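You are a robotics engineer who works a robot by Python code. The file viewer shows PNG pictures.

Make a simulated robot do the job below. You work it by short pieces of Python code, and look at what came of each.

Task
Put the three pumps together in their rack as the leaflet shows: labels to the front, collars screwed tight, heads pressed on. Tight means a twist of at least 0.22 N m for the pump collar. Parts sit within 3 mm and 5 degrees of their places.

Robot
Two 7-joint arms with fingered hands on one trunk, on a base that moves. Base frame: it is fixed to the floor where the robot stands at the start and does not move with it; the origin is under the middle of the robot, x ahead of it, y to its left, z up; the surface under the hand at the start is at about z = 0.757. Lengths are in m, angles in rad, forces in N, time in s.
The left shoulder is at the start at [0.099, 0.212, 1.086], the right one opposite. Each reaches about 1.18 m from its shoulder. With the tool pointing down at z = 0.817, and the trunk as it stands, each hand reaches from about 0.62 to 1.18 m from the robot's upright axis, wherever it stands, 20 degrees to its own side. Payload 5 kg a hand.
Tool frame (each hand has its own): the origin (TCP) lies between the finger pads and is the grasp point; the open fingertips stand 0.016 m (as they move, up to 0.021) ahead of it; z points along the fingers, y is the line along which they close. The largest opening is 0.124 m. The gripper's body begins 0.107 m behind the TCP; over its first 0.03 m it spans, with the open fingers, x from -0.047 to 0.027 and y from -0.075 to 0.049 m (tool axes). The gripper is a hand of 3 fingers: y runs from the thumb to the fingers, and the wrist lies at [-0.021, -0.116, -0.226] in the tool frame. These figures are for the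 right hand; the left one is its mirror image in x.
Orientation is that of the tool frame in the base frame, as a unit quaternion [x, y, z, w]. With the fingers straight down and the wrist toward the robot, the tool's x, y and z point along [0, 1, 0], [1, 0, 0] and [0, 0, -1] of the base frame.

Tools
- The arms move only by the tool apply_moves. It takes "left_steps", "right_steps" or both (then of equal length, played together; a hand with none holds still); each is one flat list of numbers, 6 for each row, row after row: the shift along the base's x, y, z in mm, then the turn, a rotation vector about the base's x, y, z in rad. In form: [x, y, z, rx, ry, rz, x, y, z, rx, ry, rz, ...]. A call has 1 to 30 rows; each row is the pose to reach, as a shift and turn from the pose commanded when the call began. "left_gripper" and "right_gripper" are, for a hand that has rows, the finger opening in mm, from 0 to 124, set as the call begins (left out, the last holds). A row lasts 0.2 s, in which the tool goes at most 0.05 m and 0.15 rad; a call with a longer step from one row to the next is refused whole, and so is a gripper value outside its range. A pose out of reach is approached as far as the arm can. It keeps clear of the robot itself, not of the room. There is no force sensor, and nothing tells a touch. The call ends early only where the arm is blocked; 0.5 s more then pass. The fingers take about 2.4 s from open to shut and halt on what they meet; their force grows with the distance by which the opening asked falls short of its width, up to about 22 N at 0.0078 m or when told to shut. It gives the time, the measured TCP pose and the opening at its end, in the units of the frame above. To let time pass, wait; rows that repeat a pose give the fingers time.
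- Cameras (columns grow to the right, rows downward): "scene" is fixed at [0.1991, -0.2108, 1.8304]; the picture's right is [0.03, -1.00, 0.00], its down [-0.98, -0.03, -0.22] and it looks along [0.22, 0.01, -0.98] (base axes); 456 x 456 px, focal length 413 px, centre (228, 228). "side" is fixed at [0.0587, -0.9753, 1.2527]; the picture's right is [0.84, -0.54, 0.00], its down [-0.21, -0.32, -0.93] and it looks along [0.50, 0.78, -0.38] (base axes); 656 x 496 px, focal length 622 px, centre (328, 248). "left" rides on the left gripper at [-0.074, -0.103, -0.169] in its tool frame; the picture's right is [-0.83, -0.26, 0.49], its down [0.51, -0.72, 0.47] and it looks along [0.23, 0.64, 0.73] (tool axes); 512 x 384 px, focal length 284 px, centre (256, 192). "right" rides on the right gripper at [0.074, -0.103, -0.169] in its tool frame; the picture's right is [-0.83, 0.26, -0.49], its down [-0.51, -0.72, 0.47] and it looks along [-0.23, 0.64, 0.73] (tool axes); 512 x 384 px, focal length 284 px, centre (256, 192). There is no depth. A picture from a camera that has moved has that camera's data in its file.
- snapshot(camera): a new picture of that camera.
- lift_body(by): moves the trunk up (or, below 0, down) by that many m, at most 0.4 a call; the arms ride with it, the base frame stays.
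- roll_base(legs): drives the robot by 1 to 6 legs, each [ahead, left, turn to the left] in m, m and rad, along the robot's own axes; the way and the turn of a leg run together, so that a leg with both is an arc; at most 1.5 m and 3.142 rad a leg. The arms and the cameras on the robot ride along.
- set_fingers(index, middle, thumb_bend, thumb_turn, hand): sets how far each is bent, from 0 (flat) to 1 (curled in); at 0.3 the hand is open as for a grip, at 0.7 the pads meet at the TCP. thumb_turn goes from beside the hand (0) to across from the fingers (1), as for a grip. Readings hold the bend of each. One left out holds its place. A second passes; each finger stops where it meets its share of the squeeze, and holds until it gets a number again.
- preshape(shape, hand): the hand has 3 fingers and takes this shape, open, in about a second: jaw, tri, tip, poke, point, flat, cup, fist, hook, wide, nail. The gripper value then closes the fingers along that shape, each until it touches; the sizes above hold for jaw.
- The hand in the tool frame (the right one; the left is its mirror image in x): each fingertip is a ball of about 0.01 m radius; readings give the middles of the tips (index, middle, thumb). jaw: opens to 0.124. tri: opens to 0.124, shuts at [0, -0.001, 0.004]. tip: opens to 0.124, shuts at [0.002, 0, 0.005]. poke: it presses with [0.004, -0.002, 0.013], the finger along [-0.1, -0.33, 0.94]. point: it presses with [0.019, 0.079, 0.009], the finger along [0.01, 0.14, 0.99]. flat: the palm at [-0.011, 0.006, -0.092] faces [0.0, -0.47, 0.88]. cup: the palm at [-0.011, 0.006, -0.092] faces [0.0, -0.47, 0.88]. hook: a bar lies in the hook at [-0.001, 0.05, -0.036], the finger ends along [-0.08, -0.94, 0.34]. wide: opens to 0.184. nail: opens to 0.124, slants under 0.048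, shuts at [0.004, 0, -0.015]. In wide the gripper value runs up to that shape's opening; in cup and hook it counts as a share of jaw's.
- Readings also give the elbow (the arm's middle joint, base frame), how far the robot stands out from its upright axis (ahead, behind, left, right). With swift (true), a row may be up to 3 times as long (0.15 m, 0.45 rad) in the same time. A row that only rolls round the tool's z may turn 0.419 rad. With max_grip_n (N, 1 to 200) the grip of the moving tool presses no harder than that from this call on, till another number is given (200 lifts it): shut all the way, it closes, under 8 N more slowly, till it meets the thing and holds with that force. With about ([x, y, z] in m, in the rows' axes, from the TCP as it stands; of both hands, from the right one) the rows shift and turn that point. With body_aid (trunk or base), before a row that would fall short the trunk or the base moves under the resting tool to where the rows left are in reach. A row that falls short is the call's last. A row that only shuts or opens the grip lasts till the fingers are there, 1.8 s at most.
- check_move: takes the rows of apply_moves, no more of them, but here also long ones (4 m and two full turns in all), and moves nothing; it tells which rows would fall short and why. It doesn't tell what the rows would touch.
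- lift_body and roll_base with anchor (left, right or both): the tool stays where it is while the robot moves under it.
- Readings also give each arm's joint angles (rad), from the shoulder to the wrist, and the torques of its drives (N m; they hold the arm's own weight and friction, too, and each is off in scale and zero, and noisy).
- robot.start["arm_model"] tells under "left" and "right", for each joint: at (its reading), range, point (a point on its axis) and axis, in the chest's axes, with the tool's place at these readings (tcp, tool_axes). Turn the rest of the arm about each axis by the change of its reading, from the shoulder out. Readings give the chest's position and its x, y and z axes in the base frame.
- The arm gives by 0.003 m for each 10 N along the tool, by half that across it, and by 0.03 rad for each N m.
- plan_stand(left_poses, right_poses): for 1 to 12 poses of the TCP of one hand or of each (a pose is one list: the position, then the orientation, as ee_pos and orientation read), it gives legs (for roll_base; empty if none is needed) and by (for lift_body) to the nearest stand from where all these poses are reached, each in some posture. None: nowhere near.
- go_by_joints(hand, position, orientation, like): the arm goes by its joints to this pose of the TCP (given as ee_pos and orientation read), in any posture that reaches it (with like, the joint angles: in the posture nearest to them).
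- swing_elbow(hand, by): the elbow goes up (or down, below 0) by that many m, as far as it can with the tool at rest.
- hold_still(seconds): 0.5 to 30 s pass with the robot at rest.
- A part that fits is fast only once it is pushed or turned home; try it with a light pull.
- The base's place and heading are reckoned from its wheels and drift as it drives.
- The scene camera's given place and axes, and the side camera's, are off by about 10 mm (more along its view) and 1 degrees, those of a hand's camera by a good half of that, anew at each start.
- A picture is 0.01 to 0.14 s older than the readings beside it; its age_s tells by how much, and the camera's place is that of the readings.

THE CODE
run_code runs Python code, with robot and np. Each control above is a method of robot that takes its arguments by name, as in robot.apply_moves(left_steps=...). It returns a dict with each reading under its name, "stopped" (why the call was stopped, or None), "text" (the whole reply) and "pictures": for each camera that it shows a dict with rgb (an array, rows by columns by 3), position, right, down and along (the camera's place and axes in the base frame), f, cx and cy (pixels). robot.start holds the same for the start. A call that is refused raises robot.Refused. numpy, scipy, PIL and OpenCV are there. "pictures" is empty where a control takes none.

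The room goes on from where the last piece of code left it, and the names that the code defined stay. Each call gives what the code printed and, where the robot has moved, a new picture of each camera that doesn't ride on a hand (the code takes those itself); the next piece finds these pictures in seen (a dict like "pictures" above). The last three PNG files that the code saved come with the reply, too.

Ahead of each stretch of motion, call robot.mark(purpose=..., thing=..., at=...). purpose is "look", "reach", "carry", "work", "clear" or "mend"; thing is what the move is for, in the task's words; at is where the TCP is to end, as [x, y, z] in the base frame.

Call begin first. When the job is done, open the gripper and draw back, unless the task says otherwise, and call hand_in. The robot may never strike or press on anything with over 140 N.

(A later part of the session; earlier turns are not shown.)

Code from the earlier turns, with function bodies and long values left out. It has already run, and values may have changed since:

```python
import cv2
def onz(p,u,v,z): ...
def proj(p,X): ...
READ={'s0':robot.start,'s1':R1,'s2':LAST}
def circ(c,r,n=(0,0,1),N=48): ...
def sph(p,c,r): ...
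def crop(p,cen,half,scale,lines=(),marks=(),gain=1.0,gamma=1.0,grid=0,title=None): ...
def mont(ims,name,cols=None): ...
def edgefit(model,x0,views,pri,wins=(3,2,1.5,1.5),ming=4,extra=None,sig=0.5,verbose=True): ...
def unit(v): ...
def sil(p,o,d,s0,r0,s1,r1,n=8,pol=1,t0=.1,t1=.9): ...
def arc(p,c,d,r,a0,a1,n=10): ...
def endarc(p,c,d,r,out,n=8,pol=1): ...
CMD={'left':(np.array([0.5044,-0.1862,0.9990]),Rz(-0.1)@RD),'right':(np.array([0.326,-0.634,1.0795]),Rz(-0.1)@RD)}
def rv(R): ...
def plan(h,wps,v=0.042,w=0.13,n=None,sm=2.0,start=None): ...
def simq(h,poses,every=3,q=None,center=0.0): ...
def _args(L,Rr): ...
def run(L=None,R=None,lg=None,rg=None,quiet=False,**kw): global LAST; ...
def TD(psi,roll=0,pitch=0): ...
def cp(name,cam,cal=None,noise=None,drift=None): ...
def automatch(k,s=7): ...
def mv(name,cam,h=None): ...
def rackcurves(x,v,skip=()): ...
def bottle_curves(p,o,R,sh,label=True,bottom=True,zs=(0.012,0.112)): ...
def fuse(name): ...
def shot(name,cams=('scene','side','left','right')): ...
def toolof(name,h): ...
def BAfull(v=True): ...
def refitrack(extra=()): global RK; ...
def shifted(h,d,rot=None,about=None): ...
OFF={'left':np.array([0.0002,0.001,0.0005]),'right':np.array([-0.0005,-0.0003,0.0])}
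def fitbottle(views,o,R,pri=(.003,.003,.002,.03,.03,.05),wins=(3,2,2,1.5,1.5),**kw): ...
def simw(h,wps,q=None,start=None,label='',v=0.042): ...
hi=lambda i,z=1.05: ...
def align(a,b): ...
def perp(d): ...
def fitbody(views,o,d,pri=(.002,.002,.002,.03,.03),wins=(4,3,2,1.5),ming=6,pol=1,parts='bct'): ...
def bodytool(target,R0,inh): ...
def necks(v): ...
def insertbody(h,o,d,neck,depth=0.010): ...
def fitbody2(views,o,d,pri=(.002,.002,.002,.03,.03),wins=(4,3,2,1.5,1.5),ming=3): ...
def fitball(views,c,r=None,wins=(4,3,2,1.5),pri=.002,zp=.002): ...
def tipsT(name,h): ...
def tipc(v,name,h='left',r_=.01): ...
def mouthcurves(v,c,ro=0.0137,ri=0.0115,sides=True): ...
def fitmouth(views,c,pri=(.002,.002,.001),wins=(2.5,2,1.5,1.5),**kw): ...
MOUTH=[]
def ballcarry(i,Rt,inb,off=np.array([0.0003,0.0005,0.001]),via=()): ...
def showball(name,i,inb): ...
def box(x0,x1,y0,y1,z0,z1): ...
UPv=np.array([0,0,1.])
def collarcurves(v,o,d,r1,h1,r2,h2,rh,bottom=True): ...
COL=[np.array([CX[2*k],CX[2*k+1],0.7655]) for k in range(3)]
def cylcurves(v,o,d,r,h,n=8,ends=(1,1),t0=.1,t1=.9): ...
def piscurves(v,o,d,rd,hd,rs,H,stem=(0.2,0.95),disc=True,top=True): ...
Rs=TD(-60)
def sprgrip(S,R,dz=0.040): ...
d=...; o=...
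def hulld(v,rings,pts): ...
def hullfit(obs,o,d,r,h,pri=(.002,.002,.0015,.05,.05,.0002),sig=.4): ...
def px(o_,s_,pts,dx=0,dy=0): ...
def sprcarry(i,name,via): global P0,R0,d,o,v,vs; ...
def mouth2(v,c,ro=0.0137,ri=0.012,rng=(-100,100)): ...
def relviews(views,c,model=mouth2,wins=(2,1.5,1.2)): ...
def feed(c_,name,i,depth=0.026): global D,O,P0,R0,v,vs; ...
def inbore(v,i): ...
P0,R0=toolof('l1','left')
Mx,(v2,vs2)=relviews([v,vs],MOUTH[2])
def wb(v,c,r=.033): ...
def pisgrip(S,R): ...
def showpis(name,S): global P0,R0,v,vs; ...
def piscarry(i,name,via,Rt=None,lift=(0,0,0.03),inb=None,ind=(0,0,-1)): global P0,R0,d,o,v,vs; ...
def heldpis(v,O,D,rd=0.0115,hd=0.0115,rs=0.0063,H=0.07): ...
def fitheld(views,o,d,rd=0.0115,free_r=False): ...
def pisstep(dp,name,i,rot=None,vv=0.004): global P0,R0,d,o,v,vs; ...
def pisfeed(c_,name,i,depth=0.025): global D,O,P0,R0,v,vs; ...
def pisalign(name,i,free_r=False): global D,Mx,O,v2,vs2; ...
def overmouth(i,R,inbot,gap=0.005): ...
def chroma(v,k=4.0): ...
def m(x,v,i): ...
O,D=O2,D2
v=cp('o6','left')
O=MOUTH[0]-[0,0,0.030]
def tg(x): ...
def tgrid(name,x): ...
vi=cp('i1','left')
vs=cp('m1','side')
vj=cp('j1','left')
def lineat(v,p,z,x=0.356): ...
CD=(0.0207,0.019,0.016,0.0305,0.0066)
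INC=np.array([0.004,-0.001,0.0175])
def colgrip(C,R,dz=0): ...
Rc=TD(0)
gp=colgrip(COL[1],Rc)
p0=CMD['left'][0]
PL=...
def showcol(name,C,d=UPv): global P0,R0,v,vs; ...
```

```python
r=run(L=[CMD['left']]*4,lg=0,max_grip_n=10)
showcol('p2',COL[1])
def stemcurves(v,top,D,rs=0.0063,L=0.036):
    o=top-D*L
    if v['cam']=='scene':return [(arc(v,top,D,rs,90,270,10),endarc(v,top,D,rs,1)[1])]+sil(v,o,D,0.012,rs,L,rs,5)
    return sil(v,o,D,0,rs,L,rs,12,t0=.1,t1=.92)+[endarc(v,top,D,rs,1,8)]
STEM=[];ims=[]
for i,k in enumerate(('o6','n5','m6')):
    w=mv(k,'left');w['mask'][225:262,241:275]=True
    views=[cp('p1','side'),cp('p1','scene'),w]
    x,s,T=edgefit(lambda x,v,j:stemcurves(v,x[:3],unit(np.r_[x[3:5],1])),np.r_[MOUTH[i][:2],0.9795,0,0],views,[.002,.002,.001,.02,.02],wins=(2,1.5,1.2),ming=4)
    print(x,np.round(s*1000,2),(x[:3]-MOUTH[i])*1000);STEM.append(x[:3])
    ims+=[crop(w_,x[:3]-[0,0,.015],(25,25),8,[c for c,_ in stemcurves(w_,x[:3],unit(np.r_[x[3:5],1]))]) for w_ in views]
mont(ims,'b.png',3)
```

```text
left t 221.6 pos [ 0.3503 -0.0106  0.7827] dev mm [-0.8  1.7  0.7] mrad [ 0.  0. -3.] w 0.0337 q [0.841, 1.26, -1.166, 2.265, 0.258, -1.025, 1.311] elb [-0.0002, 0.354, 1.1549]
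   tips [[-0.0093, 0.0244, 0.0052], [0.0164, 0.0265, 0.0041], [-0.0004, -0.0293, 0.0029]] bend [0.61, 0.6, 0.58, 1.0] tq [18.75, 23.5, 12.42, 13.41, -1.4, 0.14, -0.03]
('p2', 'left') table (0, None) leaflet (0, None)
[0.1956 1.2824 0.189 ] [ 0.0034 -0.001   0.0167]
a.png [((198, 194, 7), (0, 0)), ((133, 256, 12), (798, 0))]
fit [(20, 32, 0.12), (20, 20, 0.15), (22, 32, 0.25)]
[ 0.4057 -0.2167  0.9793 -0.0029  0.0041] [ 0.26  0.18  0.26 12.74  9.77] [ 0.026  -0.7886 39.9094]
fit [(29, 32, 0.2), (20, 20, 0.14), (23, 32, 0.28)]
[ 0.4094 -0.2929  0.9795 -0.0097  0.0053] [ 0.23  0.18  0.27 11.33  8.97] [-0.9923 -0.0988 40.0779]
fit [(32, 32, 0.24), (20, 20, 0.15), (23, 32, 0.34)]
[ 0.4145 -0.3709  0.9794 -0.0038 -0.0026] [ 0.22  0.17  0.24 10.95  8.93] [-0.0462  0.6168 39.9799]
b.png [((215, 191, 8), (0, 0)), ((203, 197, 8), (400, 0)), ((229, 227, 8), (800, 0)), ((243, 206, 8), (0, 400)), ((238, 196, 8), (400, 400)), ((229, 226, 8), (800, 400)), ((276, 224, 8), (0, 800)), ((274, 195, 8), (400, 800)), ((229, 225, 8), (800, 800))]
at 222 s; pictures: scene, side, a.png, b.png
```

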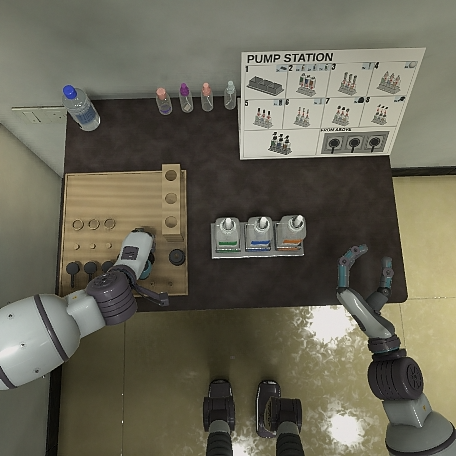

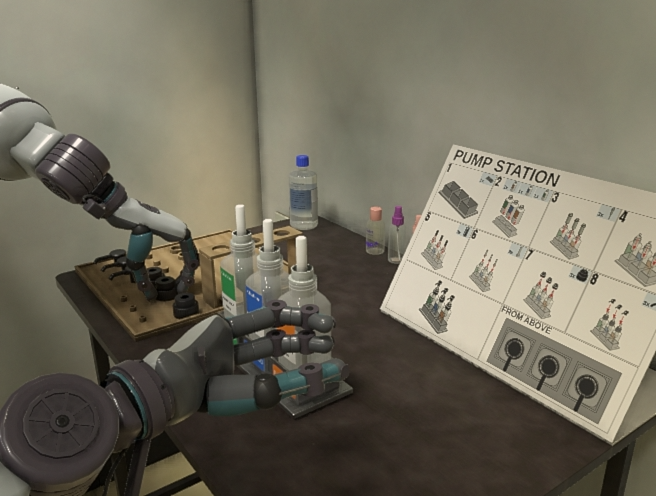

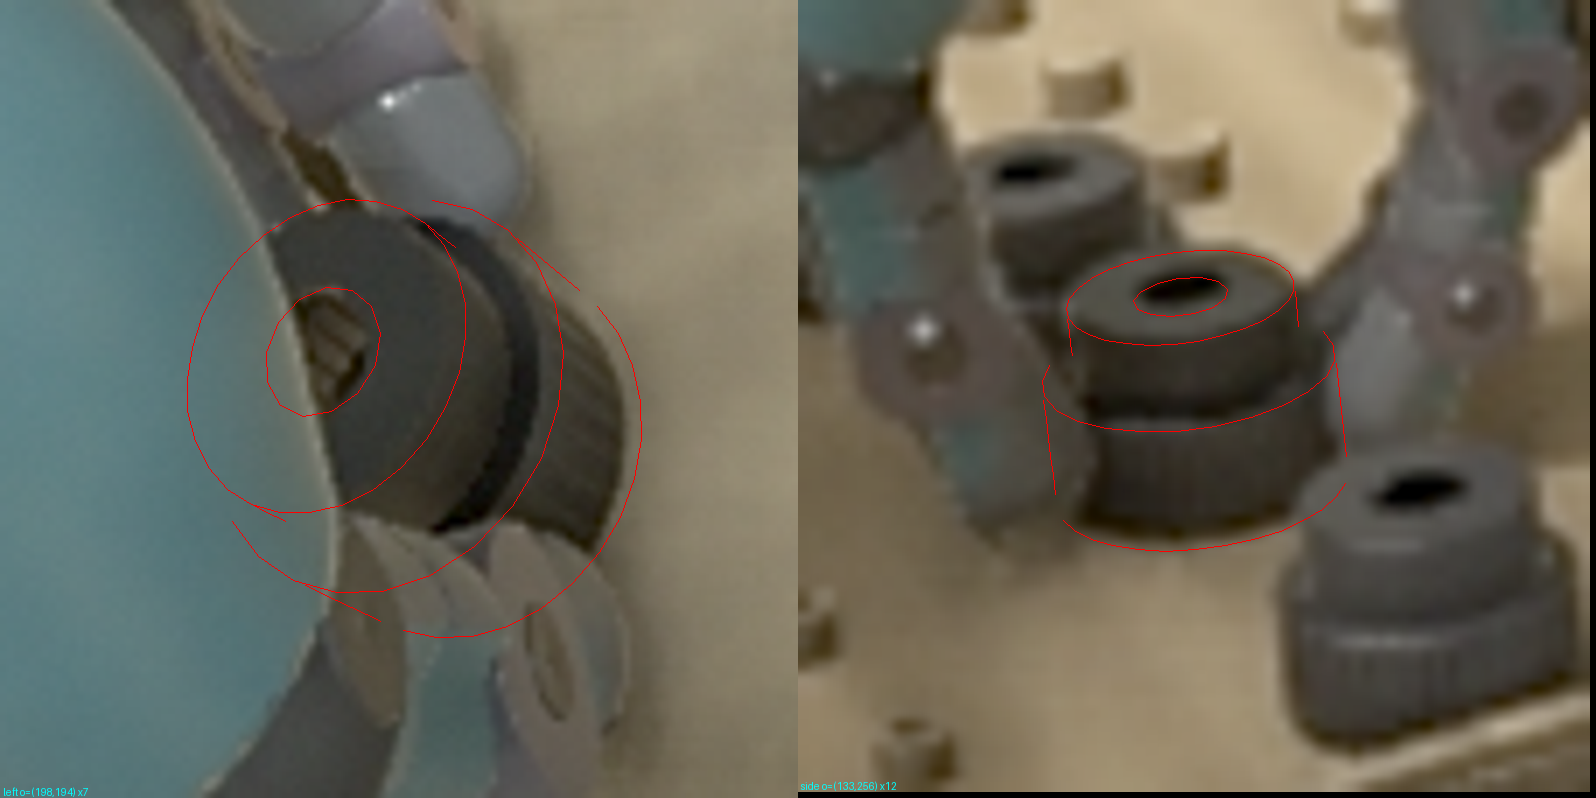

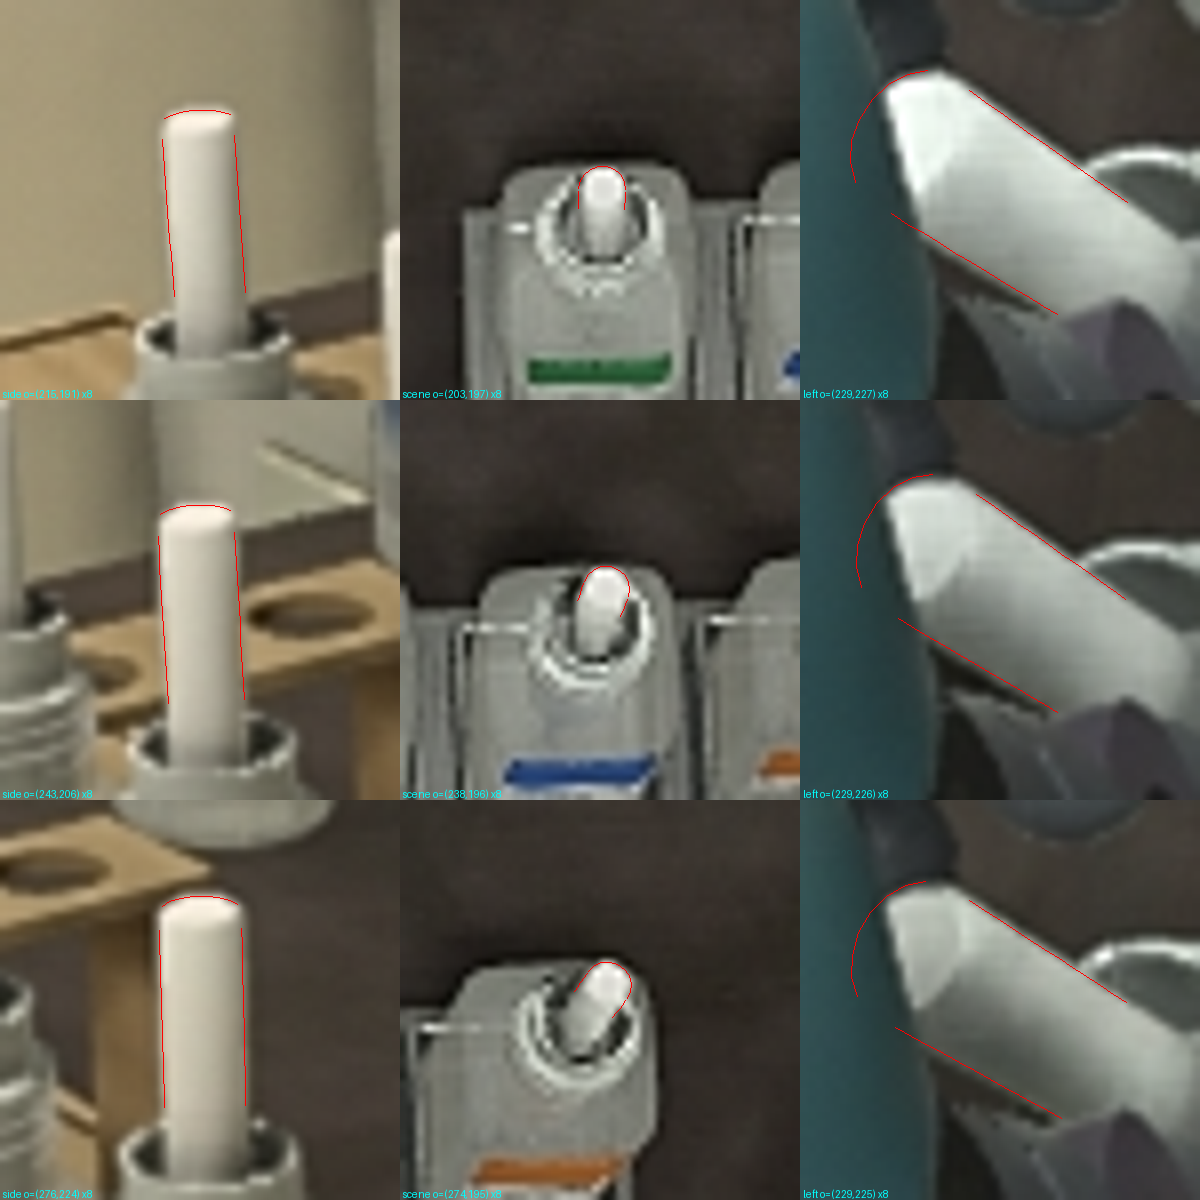

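```python
def colcarry(i,name,via,Rt,inb,lift=(0,0,0.03),gap=0.004):
    global v,vs,P0,R0,o,d
    p0=CMD['left'][0];tp=STEM[i]+[0,0,gap]-Rt@inb-OFF['left']
    PL=plan('left',[(p0+lift,None,0.018),*via,(tp+[-0.002,0.012,0.012],Rt,0.045),(tp,Rt,0.014)],sm=1.5)
    print(tp,len(PL));simq('left',PL,3)
    c=robot.check_move(**_args(PL,None));print(c['text'])
    assert 'every row' in c['text']
    robot.mark(purpose='carry',thing='collar',at=[float(x) for x in tp-[0,0,0.065]])
    r=run(L=PL)
    shot(name,('scene','side','left','right'));automatch((name,'left'));BAfull(None)
    v=cp(name,'left');vs=cp(name,'side');P0,R0=toolof(name,'left');print((P0-CMD['left'][0])*1000)
    o=P0+R0@inb;d=-R0[:,2]
    mont([crop(w,o+[0,0,-.01],hf,s_,[c for c,_ in collarcurves(w,o,d,*CD)]+[(c,(0,255,255)) for c,_ in stemcurves(w,STEM[i],UPv)]+[(circ(MOUTH[i],.0137),(0,255,255))],gamma=.6) for w,hf,s_ in((v,(66,66),6),(vs,(44,44),9))],'a.png')
inb=np.array([0.0048,-0.001,0.0165])
colcarry(2,'p3',[((0.354,-0.016,0.89),TD(-3),0.042),((0.38,-0.14,1.013),TD(-28),0.048)],TD(-50),inb)
```

```text
[ 0.4112 -0.3755  0.9989] 15
l 2 [ 0.352 -0.013  0.836] [ 0.9   1.31 -1.13  2.34  0.37 -1.07  1.26] err 0.0 marg 0.17 elb [-0.    0.36  1.18]
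l 5 [ 0.366 -0.073  0.947] [ 1.1   1.27 -1.06  2.44  0.69 -1.15  0.97] err 0.0 marg 0.08 elb [0.03 0.36 1.19]
l 8 [ 0.386 -0.185  1.013] [ 1.3   1.02 -1.05  2.4   0.91 -1.29  0.72] err 0.0 marg 0.12 elb [0.14 0.3  1.15]
l 11 [ 0.403 -0.318  1.011] [ 1.38  0.71 -1.13  2.26  0.91 -1.34  0.61] err 0.0 marg 0.25 elb [0.24 0.19 1.12]
l 14 [ 0.411 -0.375  0.999] [ 1.39  0.58 -1.18  2.17  0.89 -1.33  0.57] err 0.0 marg 0.34 elb [0.27 0.14 1.1 ]
every row is in reach
left fingertips at the last pose, as now bent (base frame): [[0.419, -0.399, 0.995], [0.44, -0.385, 0.996], [0.392, -0.353, 0.997]]
left t 225.0 pos [ 0.4107 -0.3754  0.9993] dev mm [-0.5  0.1  0.4] mrad [ 1.  4. -4.] w 0.0328 q [1.398, 0.583, -1.18, 2.173, 0.899, -1.326, 0.567] elb [0.2705, 0.1452, 1.1062]
   tips [[-0.0081, 0.0239, 0.0048], [0.0164, 0.0265, 0.0041], [-0.0004, -0.0293, 0.0029]] bend [0.61, 0.6, 0.58, 1.0] tq [35.34, 3.71, 15.48, 10.41, -0.92, 0.84, 0.05]
('p3', 'left') table (17, array([-0.2, -2.7])) leaflet (2, array([ 0.9, -2.8]))
[-0.1817  0.7435 -0.193 ]
a.png [((203, 196, 6), (0, 0)), ((257, 199, 9), (792, 0))]
at 225 s; pictures: scene, side, a.png
```

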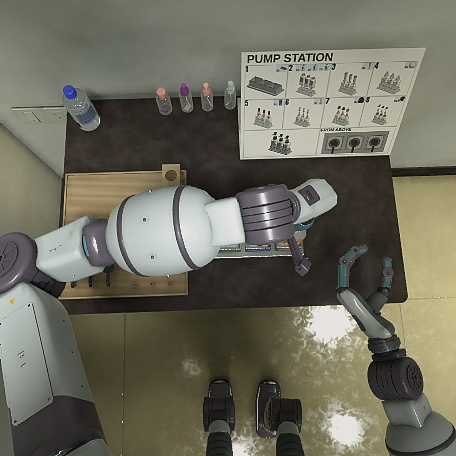

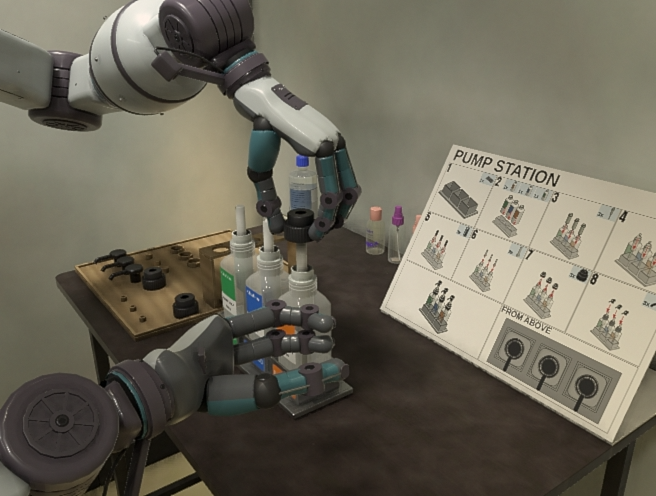

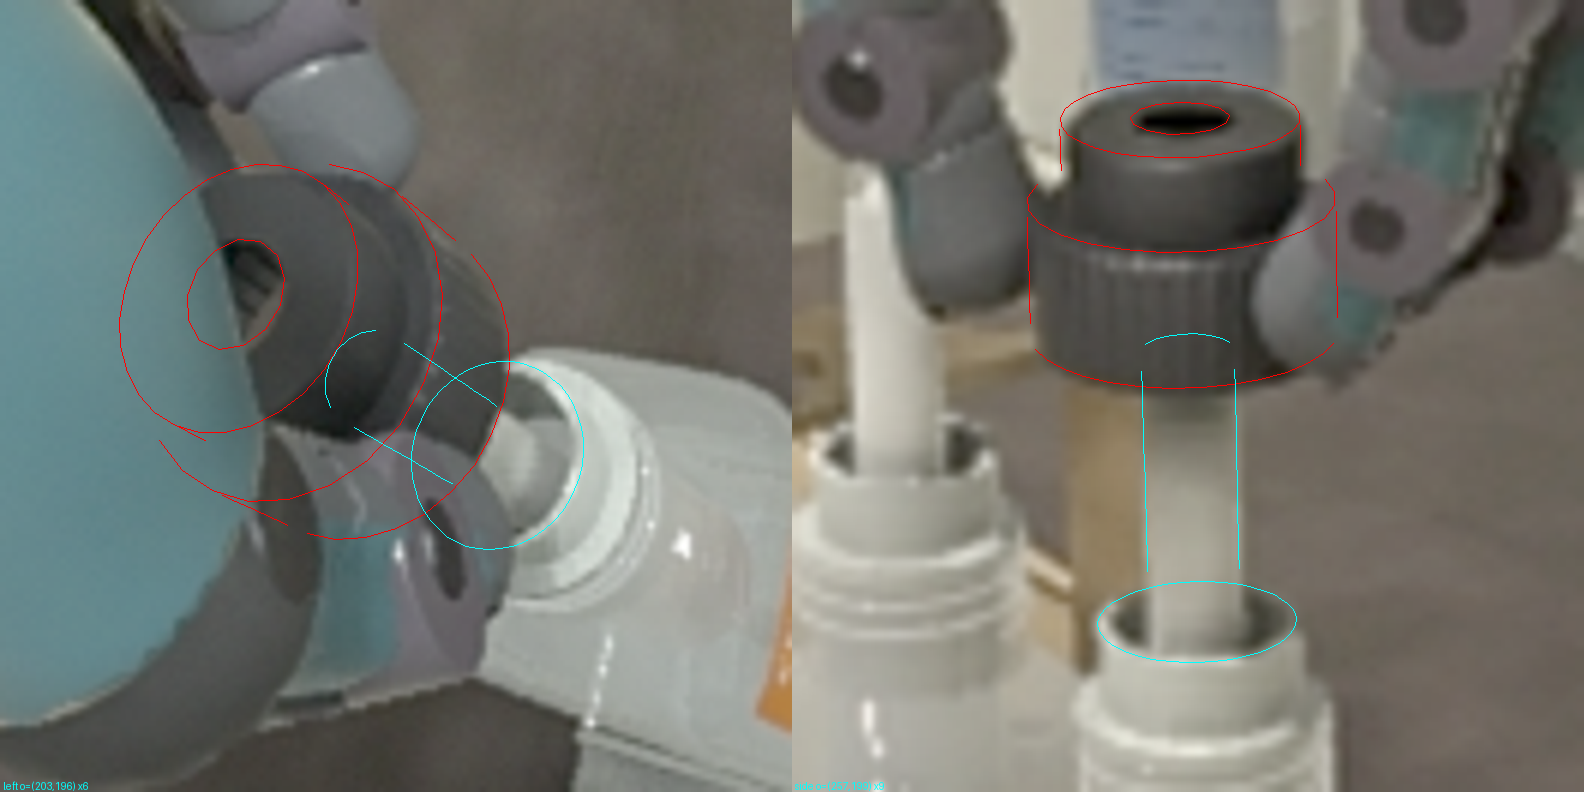

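```python
def bright(v,g=0.6):
    w=dict(v);w['rgb']=(255*(v['rgb']/255.)**g).astype(np.float32);return w
def handmask2(v,name,h='left'):
    "True where not covered by the thumb (left camera) or by the nearer digits (side camera)"
    P_,R_=toolof(name,h);ti=np.array(READ[name][h+'_fingertips']);th=ti[2];f=(0.072+th[1])/0.072
    caps=[]
    T_=[(th,th+[0,0.009-0.03*f,-0.024],0.0115),(th+[0,0.009-0.03*f,-0.024],[0,-0.046+0.01*f,-0.06],0.0145),([0,-0.042,-0.07],[0,-0.040,-0.11],0.0185)]
    F=[]
    for k in(0,1):
        t=ti[k];f=(0.072-t[1])/0.072;x=t[0];yp=(0.062 if k==0 else 0.076)-0.03*f
        F.append([(t,t+[0,0.002+(0.012 if k==0 else .024)*f,-0.015],0.0115),(t+[0,0.002+(0.012 if k==0 else .024)*f,-0.015],[x,yp,-0.04],0.013),([x,yp,-0.04],[x,0.036,-0.09],0.012)])
    vd=unit((P_-v['position'])*[1,1,0])
    for tip,cs in((th,T_),(ti[0],F[0]),(ti[1],F[1])):
        if (R_@(tip-[0.004,0,0]))@vd<0.012:caps+=cs
    M=np.zeros(v['rgb'].shape[:2],np.uint8)
    for a,b,rr in caps:
        pts_=np.vstack([proj(v,sph(v,P_+R_@np.array(c),rr)) for c in(a,b)])
        if np.abs(pts_).max()<1e4:cv2.fillConvexPoly(M,cv2.convexHull(pts_.astype(np.int32)),1)
    if v['cam']=='left':
        cv2.fillPoly(M,[np.array([(150,150),(215,192),(229,213),(239,233),(245,256),(249,278),(247,295),(150,295)],np.int32)],1)
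    return M==0
def mv2(name,cam,g=0.6):
    v=bright(cp(name,cam),g);v['mask']=handmask2(v,name);return v
def colc(v,o,d,r1,h1,r2,h2,rh):
    out=[(c,0) for c,_ in sil(v,o,d,0,r1,h1,r1,8)]+[(c,0) for c,_ in sil(v,o,d,h1,r2,h2,r2,4,t0=.5)]
    out.append((arc(v,o,d,r1,-80,80,24),0));out.append((arc(v,o+d*h2,d,r2,-180,180,48),0))
    L=arc(v,o+d*h2,d,rh,-180,180,24);uv=proj(v,L);t=uv[12]-uv[11];out.append((L,-np.sign(np.array([t[1],-t[0]])@(proj(v,o+d*h2)-uv[12]))))
    out.append((arc(v,o+d*h1,d,r1,-100,100,24),0))
    return out
views=[mv2('p1','left'),mv2('p1','side')]
x,s,T=edgefit(lambda x,v,i:colc(v,x[:3],UPv,*x[3:]),[*COL[1],*CD],views,[.002,.002,.0005,.001,.001,.001,.001,.001],wins=(3,2,1.5,1.2),ming=2.5);print(x,s*1000)
ims=[crop(cp('p1',w['cam']),x[:3]+[0,0,.015],hf,s_,[c for c,_ in colc(w,x[:3],UPv,*x[3:])],marks=list(t),gamma=.6) for w,t,hf,s_ in zip(views,T,((44,44),(22,22)),(9,18))]
mont(ims,'a.png');CDn=x[3:]
```

```text
fit [(63, 144, 0.21), (130, 144, 0.2)]
[ 0.3491 -0.0079  0.7654  0.02    0.0195  0.016   0.0307  0.0064] [0.1198 0.1882 0.2194 0.1586 0.2734 0.1315 0.2418 0.1447]
a.png [((212, 208, 9), (0, 0)), ((143, 267, 18), (792, 0))]
at 225 s; pictures: a.png
```

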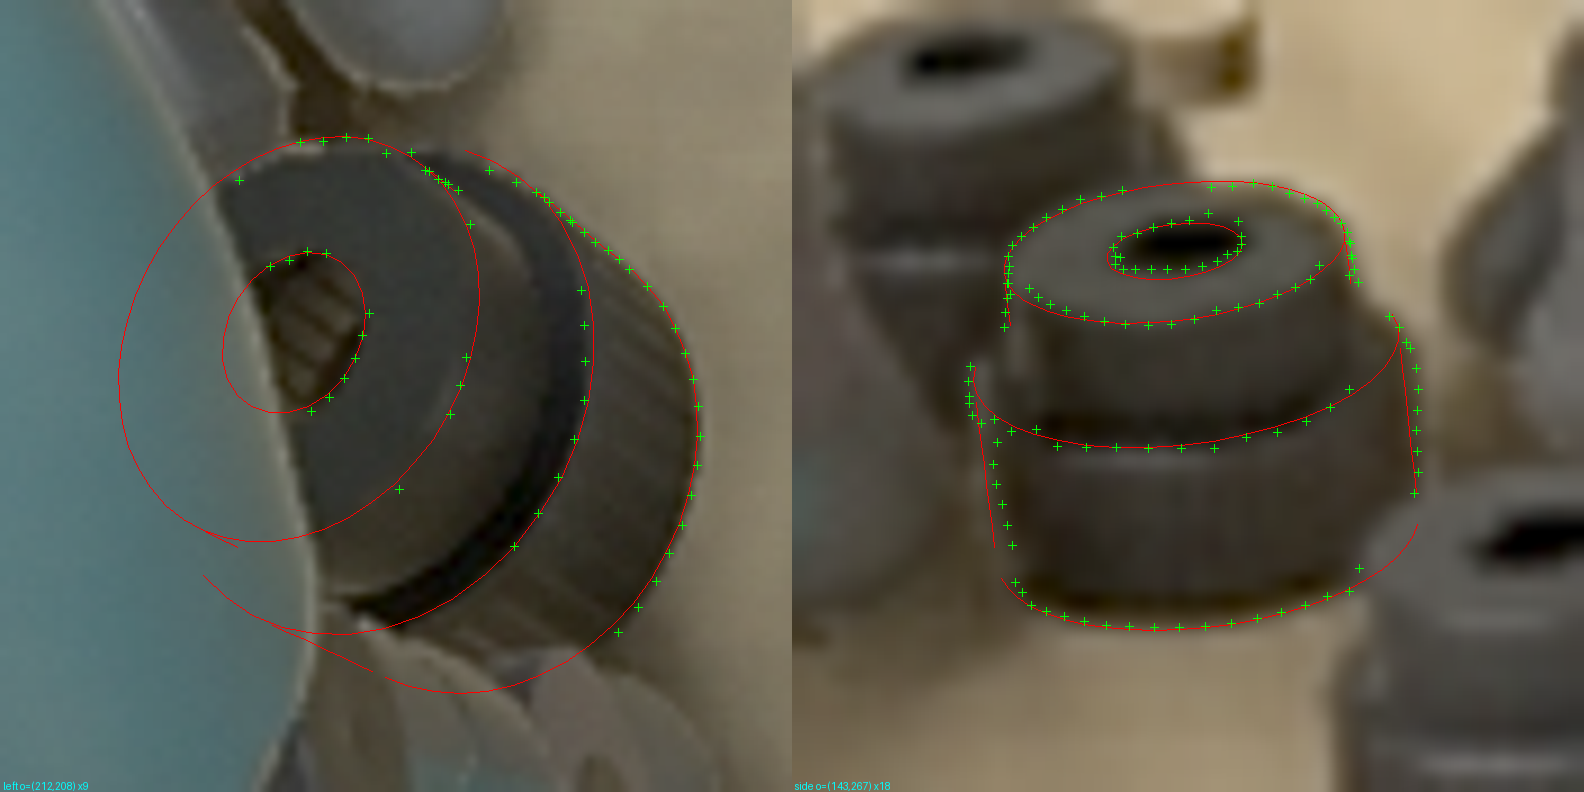

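```python
def colc(v,o,d,r1,h1,r2,h2,rh):
    el=abs(unit(v['position']-o)@d)
    out=[(c,0) for c,_ in sil(v,o,d,0,r1,h1,r1,8)]+[(c,0) for c,_ in sil(v,o,d,h1,r2,h2,r2,4,t0=.5)] if el<.93 else []
    out.append((arc(v,o,d,r1,-80,80,24),0));out.append((arc(v,o+d*h2,d,r2,-180,180,48),0))
    L=arc(v,o+d*h2,d,rh,-180,180,24);uv=proj(v,L);t=uv[12]-uv[11];out.append((L,-np.sign(np.array([t[1],-t[0]])@(proj(v,o+d*h2)-uv[12])) if el<.93 else 0))
    out.append((arc(v,o+d*h1,d,r1,-100,100,24) if el<.93 else arc(v,o+d*h1,d,r1,80,280,24),0))
    return out
views=[mv2('p1','left'),bright(cp('i1','left')),bright(cp('j1','left')),bright(cp('j1','left')),bright(cp('b3','left'))]
x0=[.3491,-.0079,.3563,-.0867,.3563,-.0867,.3503,-.0076,.3503,-.0076,.0203,.019,.016,.0305,.007]
def m(x,v,i):return colc(v,np.r_[x[2*i:2*i+2],.7654],UPv,*x[10:])
x,s,T=edgefit(m,x0,views,[.002]*10+[.001]*5,wins=(3,2,1.5,1.2),ming=2.5);print(x,s*1000)
mont([crop(cp(w['name'],'left'),np.r_[x[2*i:2*i+2],.78],(44,44),6,[c for c,_ in m(x,w,i)],gamma=.6) for i,w in enumerate(views)],'a.png',3);CDn=x[10:]
```

```text
fit [(56, 144, 0.19), (109, 120, 0.31), (123, 144, 0.21), (132, 144, 0.15), (139, 144, 0.17)]
[ 0.3489 -0.0072  0.3556 -0.0858  0.3563 -0.0865  0.3501 -0.0074  0.3508 -0.0075  0.0207  0.0186  0.0156  0.0307  0.0067] [0.1178 0.0962 0.0527 0.0503 0.0824 0.1542 0.0694 0.1084 0.1676 0.1278 0.0466 0.2123 0.0389 0.1376 0.0511]
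a.png [((211, 209, 6), (0, 0)), ((303, 271, 6), (528, 0)), ((322, 66, 6), (1056, 0)), ((327, 127, 6), (0, 528)), ((341, 7, 6), (528, 528))]
at 225 s; pictures: a.png
```

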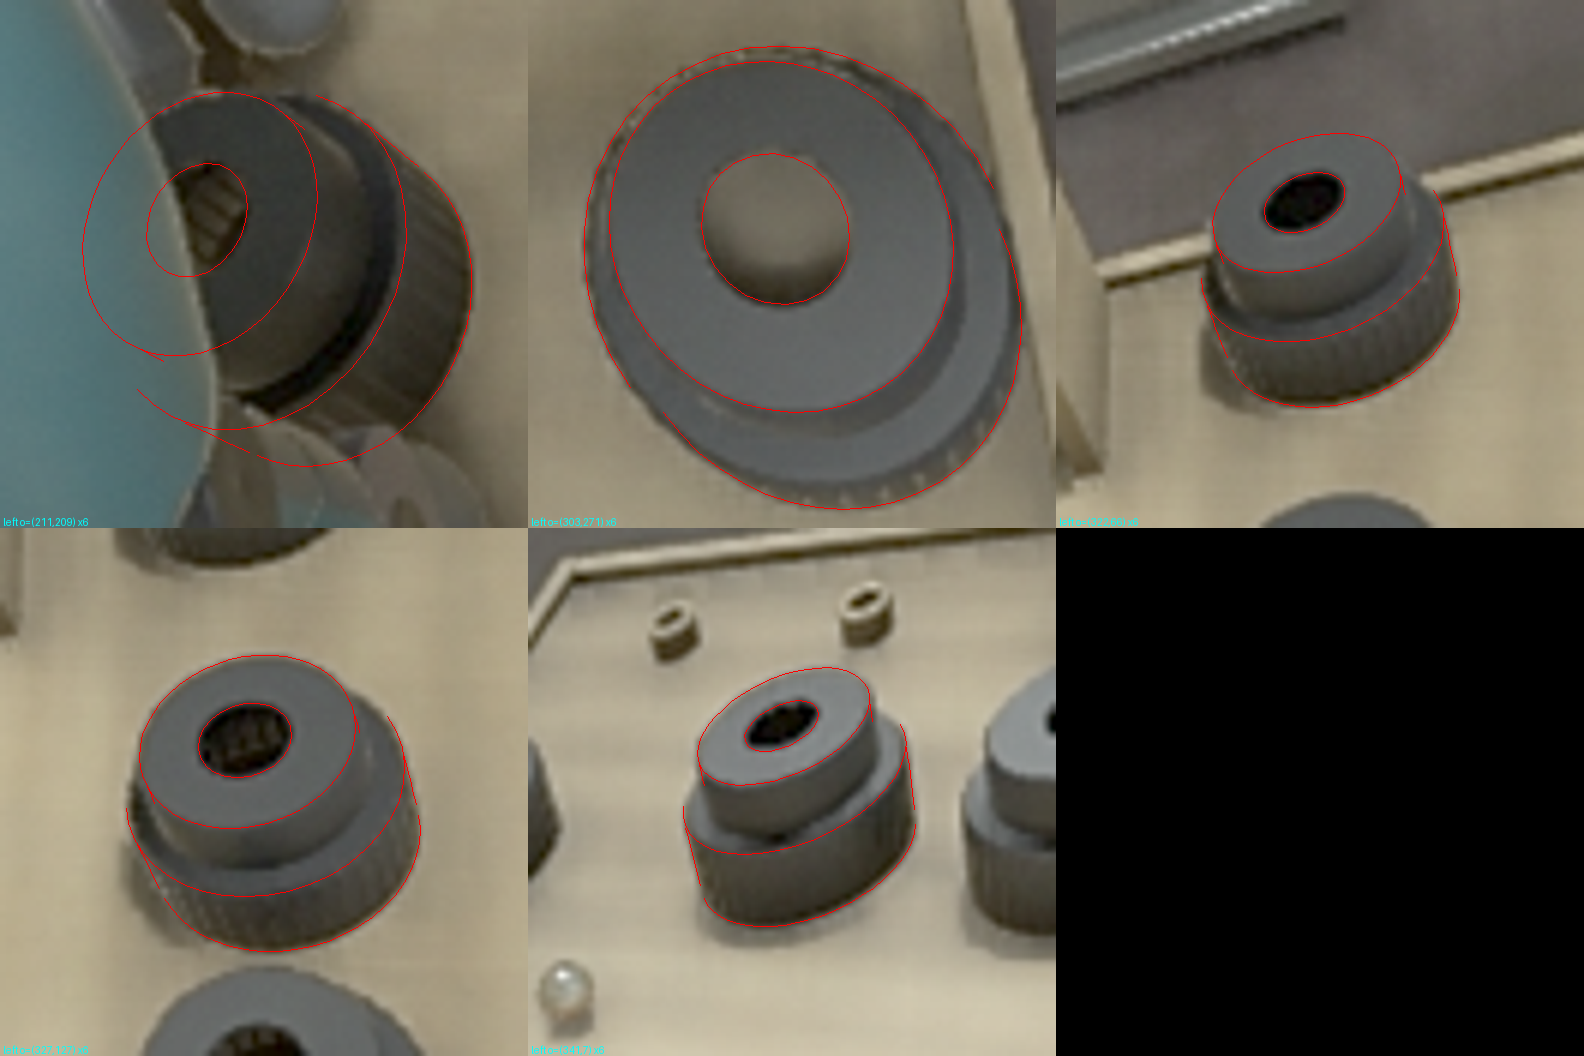

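```python
CD=tuple(CDn)
def fitcol(views,o,d,pri=(.002,.002,.0015,.04,.04),wins=(3,2,1.5,1.2),ming=2.5):
    a,b=perp(d)
    def un(x):return o+x[:3],unit(d+a*x[3]+b*x[4])
    x,s,T=edgefit(lambda x,v,i:colc(v,*un(x),*CD),np.zeros(5),views,pri,wins=wins,ming=ming)
    print(np.round(x*1000,1),np.round(s*1000,2));return (*un(x),T)
def colalign(name,i):
    global Mx,O,D,v2,vs2,TOP
    def ref(v,c):
        out=mouth2(v,c,rng=(-80,80))
        return out
    wl=mv2(name,'left',1.0);ws=mv2(name,'side',1.0)
    Mx,(v2,vs2)=relviews([wl,ws],MOUTH[i],model=ref)
    # stem against the mouth, across the side view
    rt=unit(np.cross(Mx-ws['position'],UPv));st0=STEM[i]+(Mx-MOUTH[i])*0
    x,s,T=edgefit(lambda x,v,j:[(c,0) for c,_ in sil(v,Mx+rt*x[0],unit(UPv+rt*x[1]),0.004,.0063,0.03,.0063,14)],[0,0],[vs2],[.001,.02],wins=(1.5,1.2),ming=3)
    print('stem top across side view vs mouth',(x[0]+0.04*x[1])*1000,'earlier',(STEM[i]-MOUTH[i])@rt*1000)
    views=[bright(v2),bright(vs2)]
    O,D,T=fitcol(views,o,d);TOP=O+D*0.03
    print('bottom rel mouth',(O-Mx)*1000,'hole rel mouth',(TOP-Mx)*1000,'D',D,'in tool',R0.T@(O-P0),R0.T@D,'STEM rel mouth',(STEM[i]-Mx)*1000)
    mont([crop(w,O+[0,0,-.005],hf,s_,[c for c,_ in colc(w,O,D,*CD)]+[(c,(0,255,255)) for c,_ in mouth2(w,Mx)],marks=list(t),gamma=.6) for w,t,hf,s_ in zip((v2,vs2),T,((57,57),(40,40)),(7,10))],'b.png')
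colalign('p3',2)
```

```text
fit [(16, 22, 0.29), (38, 38, 0.23)]
left shift px [0.26 0.44]
side shift px [ 0.37 -0.08]
mouth [ 0.4146 -0.3717  0.9392] [ 0.1272 -0.1285 -0.2688]
fit [(28, 28, 0.25)]
stem top across side view vs mouth -0.5740115492748905 earlier -0.3494715732045603
fit [(50, 144, 0.29), (99, 144, 0.26)]
[  1.2   0.8  -1.3 -16.8  10.8] [0.18 0.17 0.1  6.74 6.85]
bottom rel mouth [ 0.5767  1.5743 41.7196] hole rel mouth [ 0.4047  1.038  71.7143] D [-0.0057 -0.0179  0.9998] in tool [ 0.0062 -0.0008  0.0178] [-0.019   0.006  -0.9998] STEM rel mouth [-0.1734  0.7452 40.2487]
b.png [((209, 205, 7), (0, 0)), ((262, 200, 10), (800, 0))]
at 225 s; pictures: b.png
```

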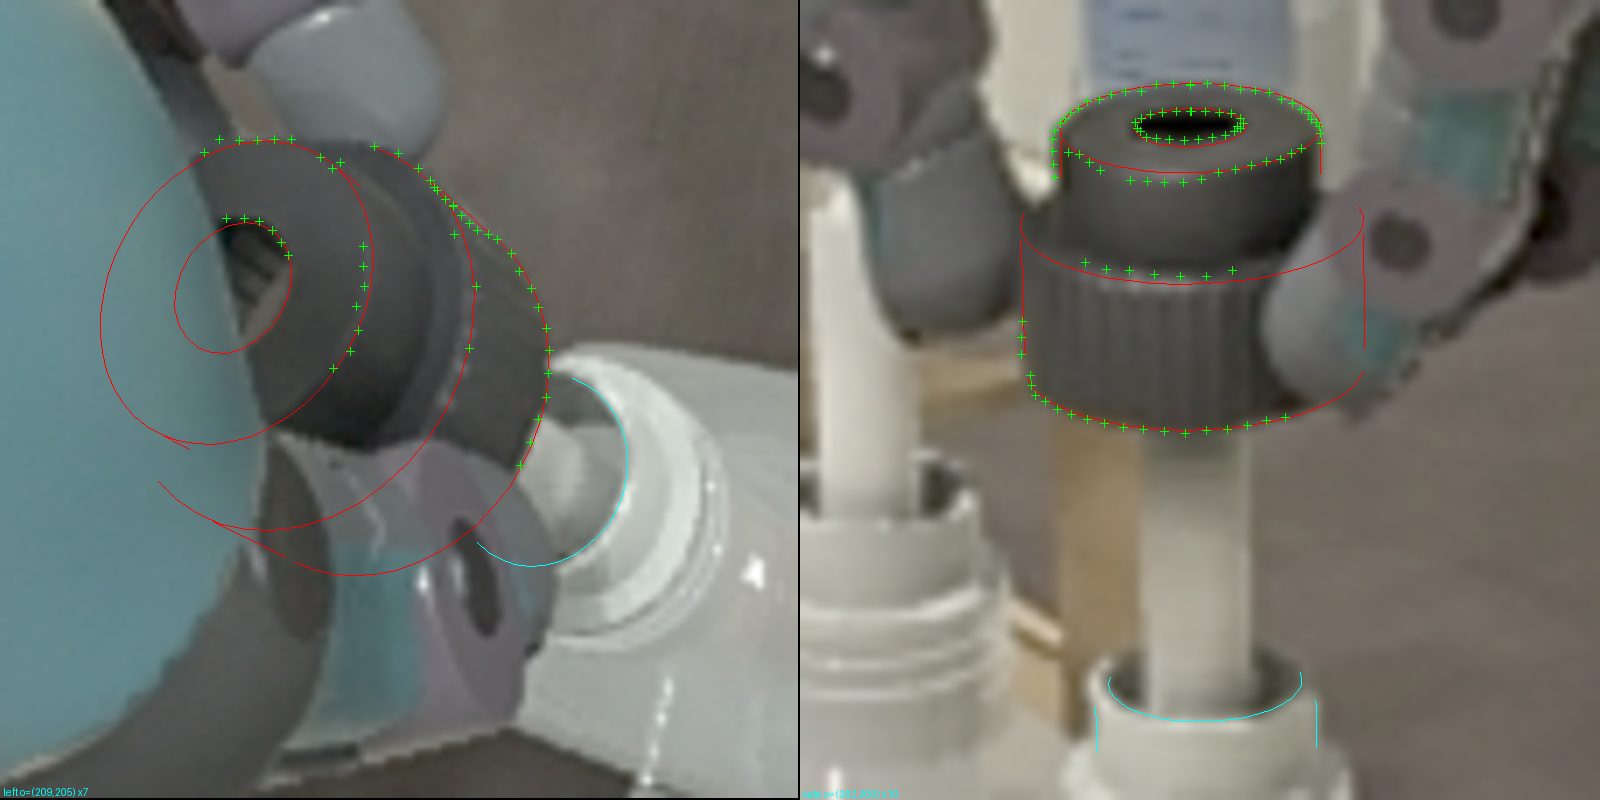

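```python
def colmove(wps,name,i,sm=1.0,**kw):
    "wps: (shift of the collar, speed[, rotation about the hole]) from where it is"
    global v,vs,P0,R0,o,d,O,D
    inO,inD=R0.T@(O-P0),R0.T@D;ab=O+D*0.03-(P0-CMD['left'][0]);W=[]
    for w in wps:
        p,R_=shifted('left',w[0],w[2] if len(w)>2 else None,ab);W.append((p,R_,w[1]))
    r=run(L=plan('left',W,sm=sm),**kw)
    shot(name,('scene','side','left'));automatch((name,'left'));BAfull(None)
    v=cp(name,'left');vs=cp(name,'side');P0,R0=toolof(name,'left');print((P0-CMD['left'][0])*1000)
    o=O=P0+R0@inO;d=D=R0@inD
    mont([crop(w,o+[0,0,.012],hf,s_,[c for c,_ in colc(w,o,d,*CD)][-4:]+[(c,(0,255,255)) for c,_ in stemcurves(w,STEM[i],UPv)],gamma=.6) for w,hf,s_ in((v,(57,57),7),(vs,(40,40),10))],'a.png')
MOUTH[2]=np.r_[Mx[:2],0.9395];A_=align(D,UPv);e=np.array([-0.0006,-0.0005,0])
colmove([(e+[0,0,-0.024],0.01,A_),(e+[0,0,-0.037],0.004,A_)],'p4',2)
```

```text
left t 226.8 pos [ 0.4094 -0.3764  0.9635] dev mm [-1.2 -0.2  1.5] mrad [ 3. -5. -4.] w 0.0328 q [1.346, 0.597, -1.211, 2.155, 0.84, -1.26, 0.557] elb [0.2576, 0.1548, 1.0861]
   tips [[-0.0081, 0.0239, 0.0048], [0.0164, 0.0265, 0.0041], [-0.0004, -0.0293, 0.0029]] bend [0.61, 0.6, 0.58, 1.0] tq [35.48, 4.48, 15.07, 11.4, -0.72, 0.86, -0.08]
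('p4', 'left') table (17, array([ 0.9, -1.7])) leaflet (3, array([ 1.4, -3. ]))
[0.0684 1.0689 1.2522]
a.png [((198, 197, 7), (0, 0)), ((262, 214, 10), (800, 0))]
at 227 s; pictures: scene, side, a.png
```

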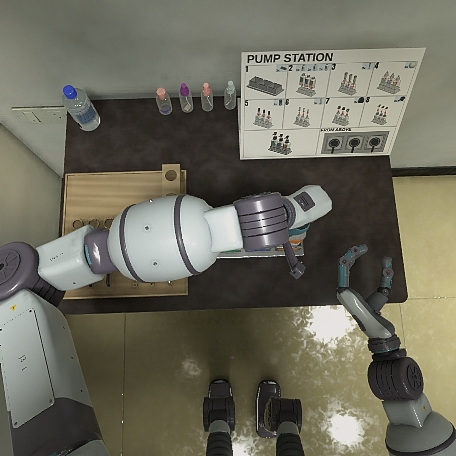

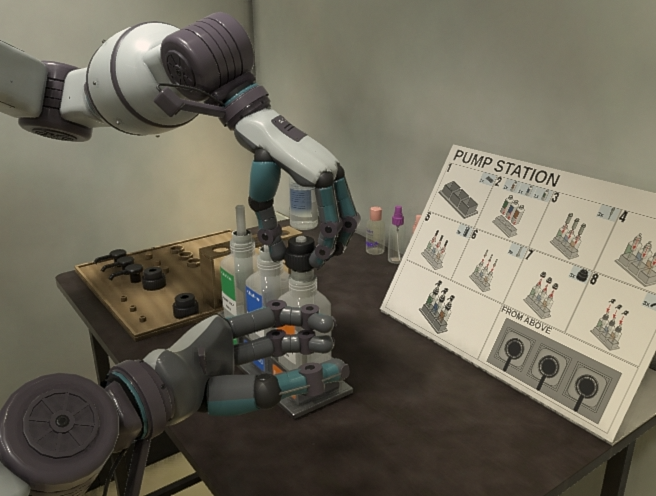

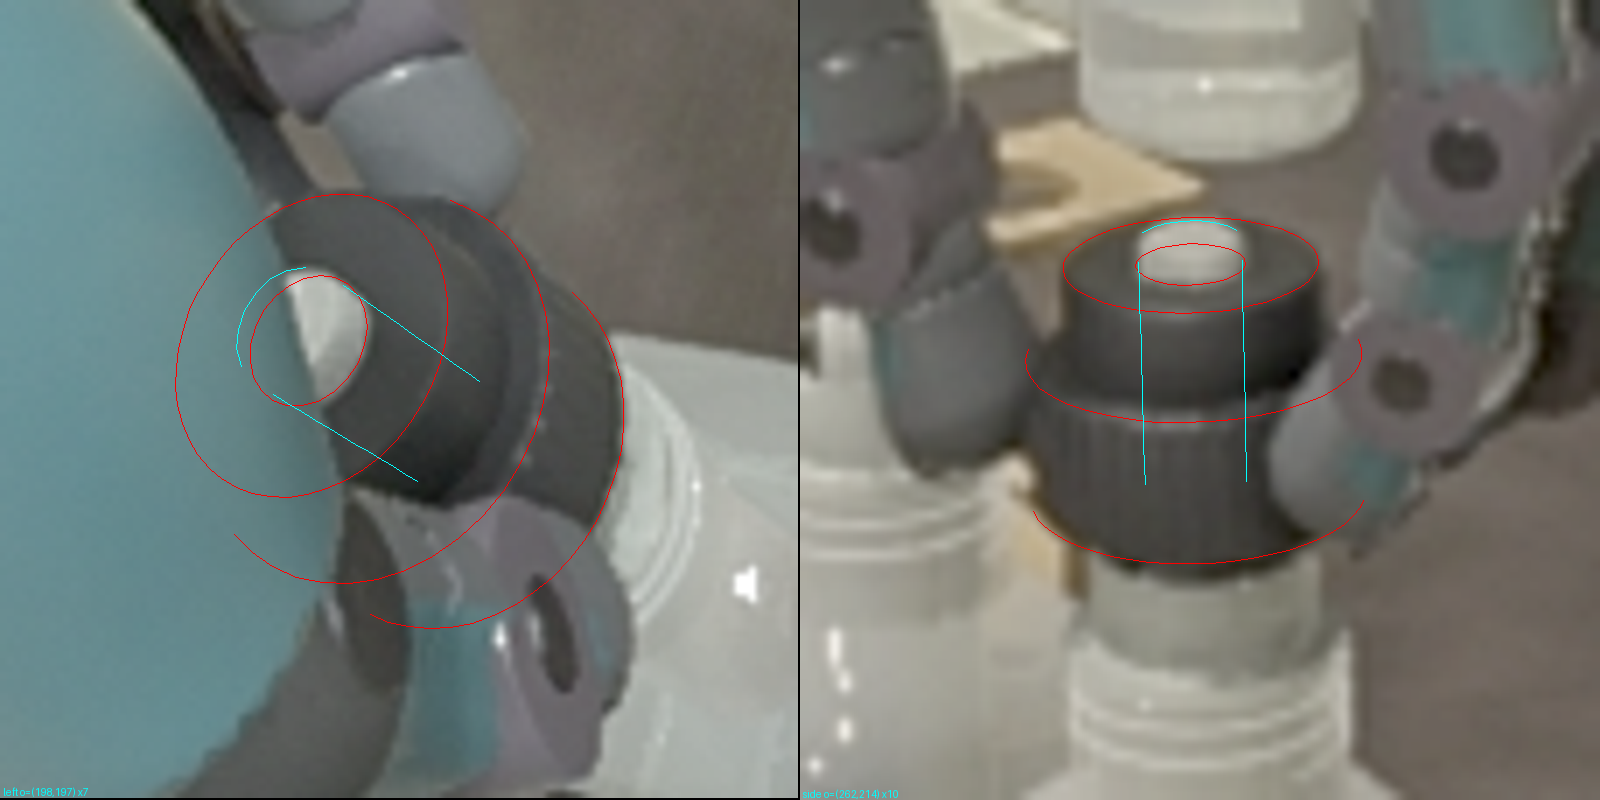

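```python
O,D,T=fitcol([mv2('p4','left'),mv2('p4','side')],o,d);print(O,D,R0.T@(O-P0),R0.T@D)
e=np.array([0.0005,-0.0007,0]);dz=0.9225-O[2];print(dz)
colmove([(e+[0,0,dz+0.008],0.007),(e+[0,0,dz],0.003)],'p5',2)
O,D,T=fitcol([mv2('p5','left'),mv2('p5','side')],o,d);print(O,D,R0.T@(O-P0),R0.T@D)
```

```text
fit [(50, 144, 0.16), (70, 144, 0.37)]
[  0.2   0.1   0.  -31.4  23.8] [0.18 0.19 0.15 7.71 6.32]
[ 0.4151 -0.3706  0.9454] [-0.0331 -0.0355  0.9988] [ 0.0065 -0.0008  0.0178] [-0.0573  0.0149 -0.9982]
-0.022933116126456987
left t 228.5 pos [ 0.4109 -0.3759  0.9407] dev mm [-0.2  1.   1.6] mrad [ 3. -5. -4.] w 0.0325 q [1.314, 0.599, -1.225, 2.138, 0.806, -1.232, 0.546] elb [0.2468, 0.1516, 1.0756]
   tips [[-0.0081, 0.0239, 0.0048], [0.0164, 0.0265, 0.0041], [-0.0007, -0.0291, 0.0045]] bend [0.61, 0.6, 0.59, 1.0] tq [35.19, 4.17, 15.78, 12.68, -0.93, 0.86, -0.12]
('p5', 'left') table (15, array([ 0.3, -1.6])) leaflet (6, array([-0.1, -4.7]))
[0.4395 1.3273 0.4717]
a.png [((197, 197, 7), (0, 0)), ((263, 232, 10), (800, 0))]
fit [(45, 144, 0.24), (70, 144, 0.27)]
[-0.  -0.1  0.6 16.1 -2.1] [0.19 0.19 0.14 8.02 6.76]
[ 0.4159 -0.3712  0.9223] [-0.0305 -0.0172  0.9994] [ 0.0064 -0.0007  0.0172] [-0.0455  0.0038 -0.999 ]
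at 229 s; pictures: scene, side, a.png
```

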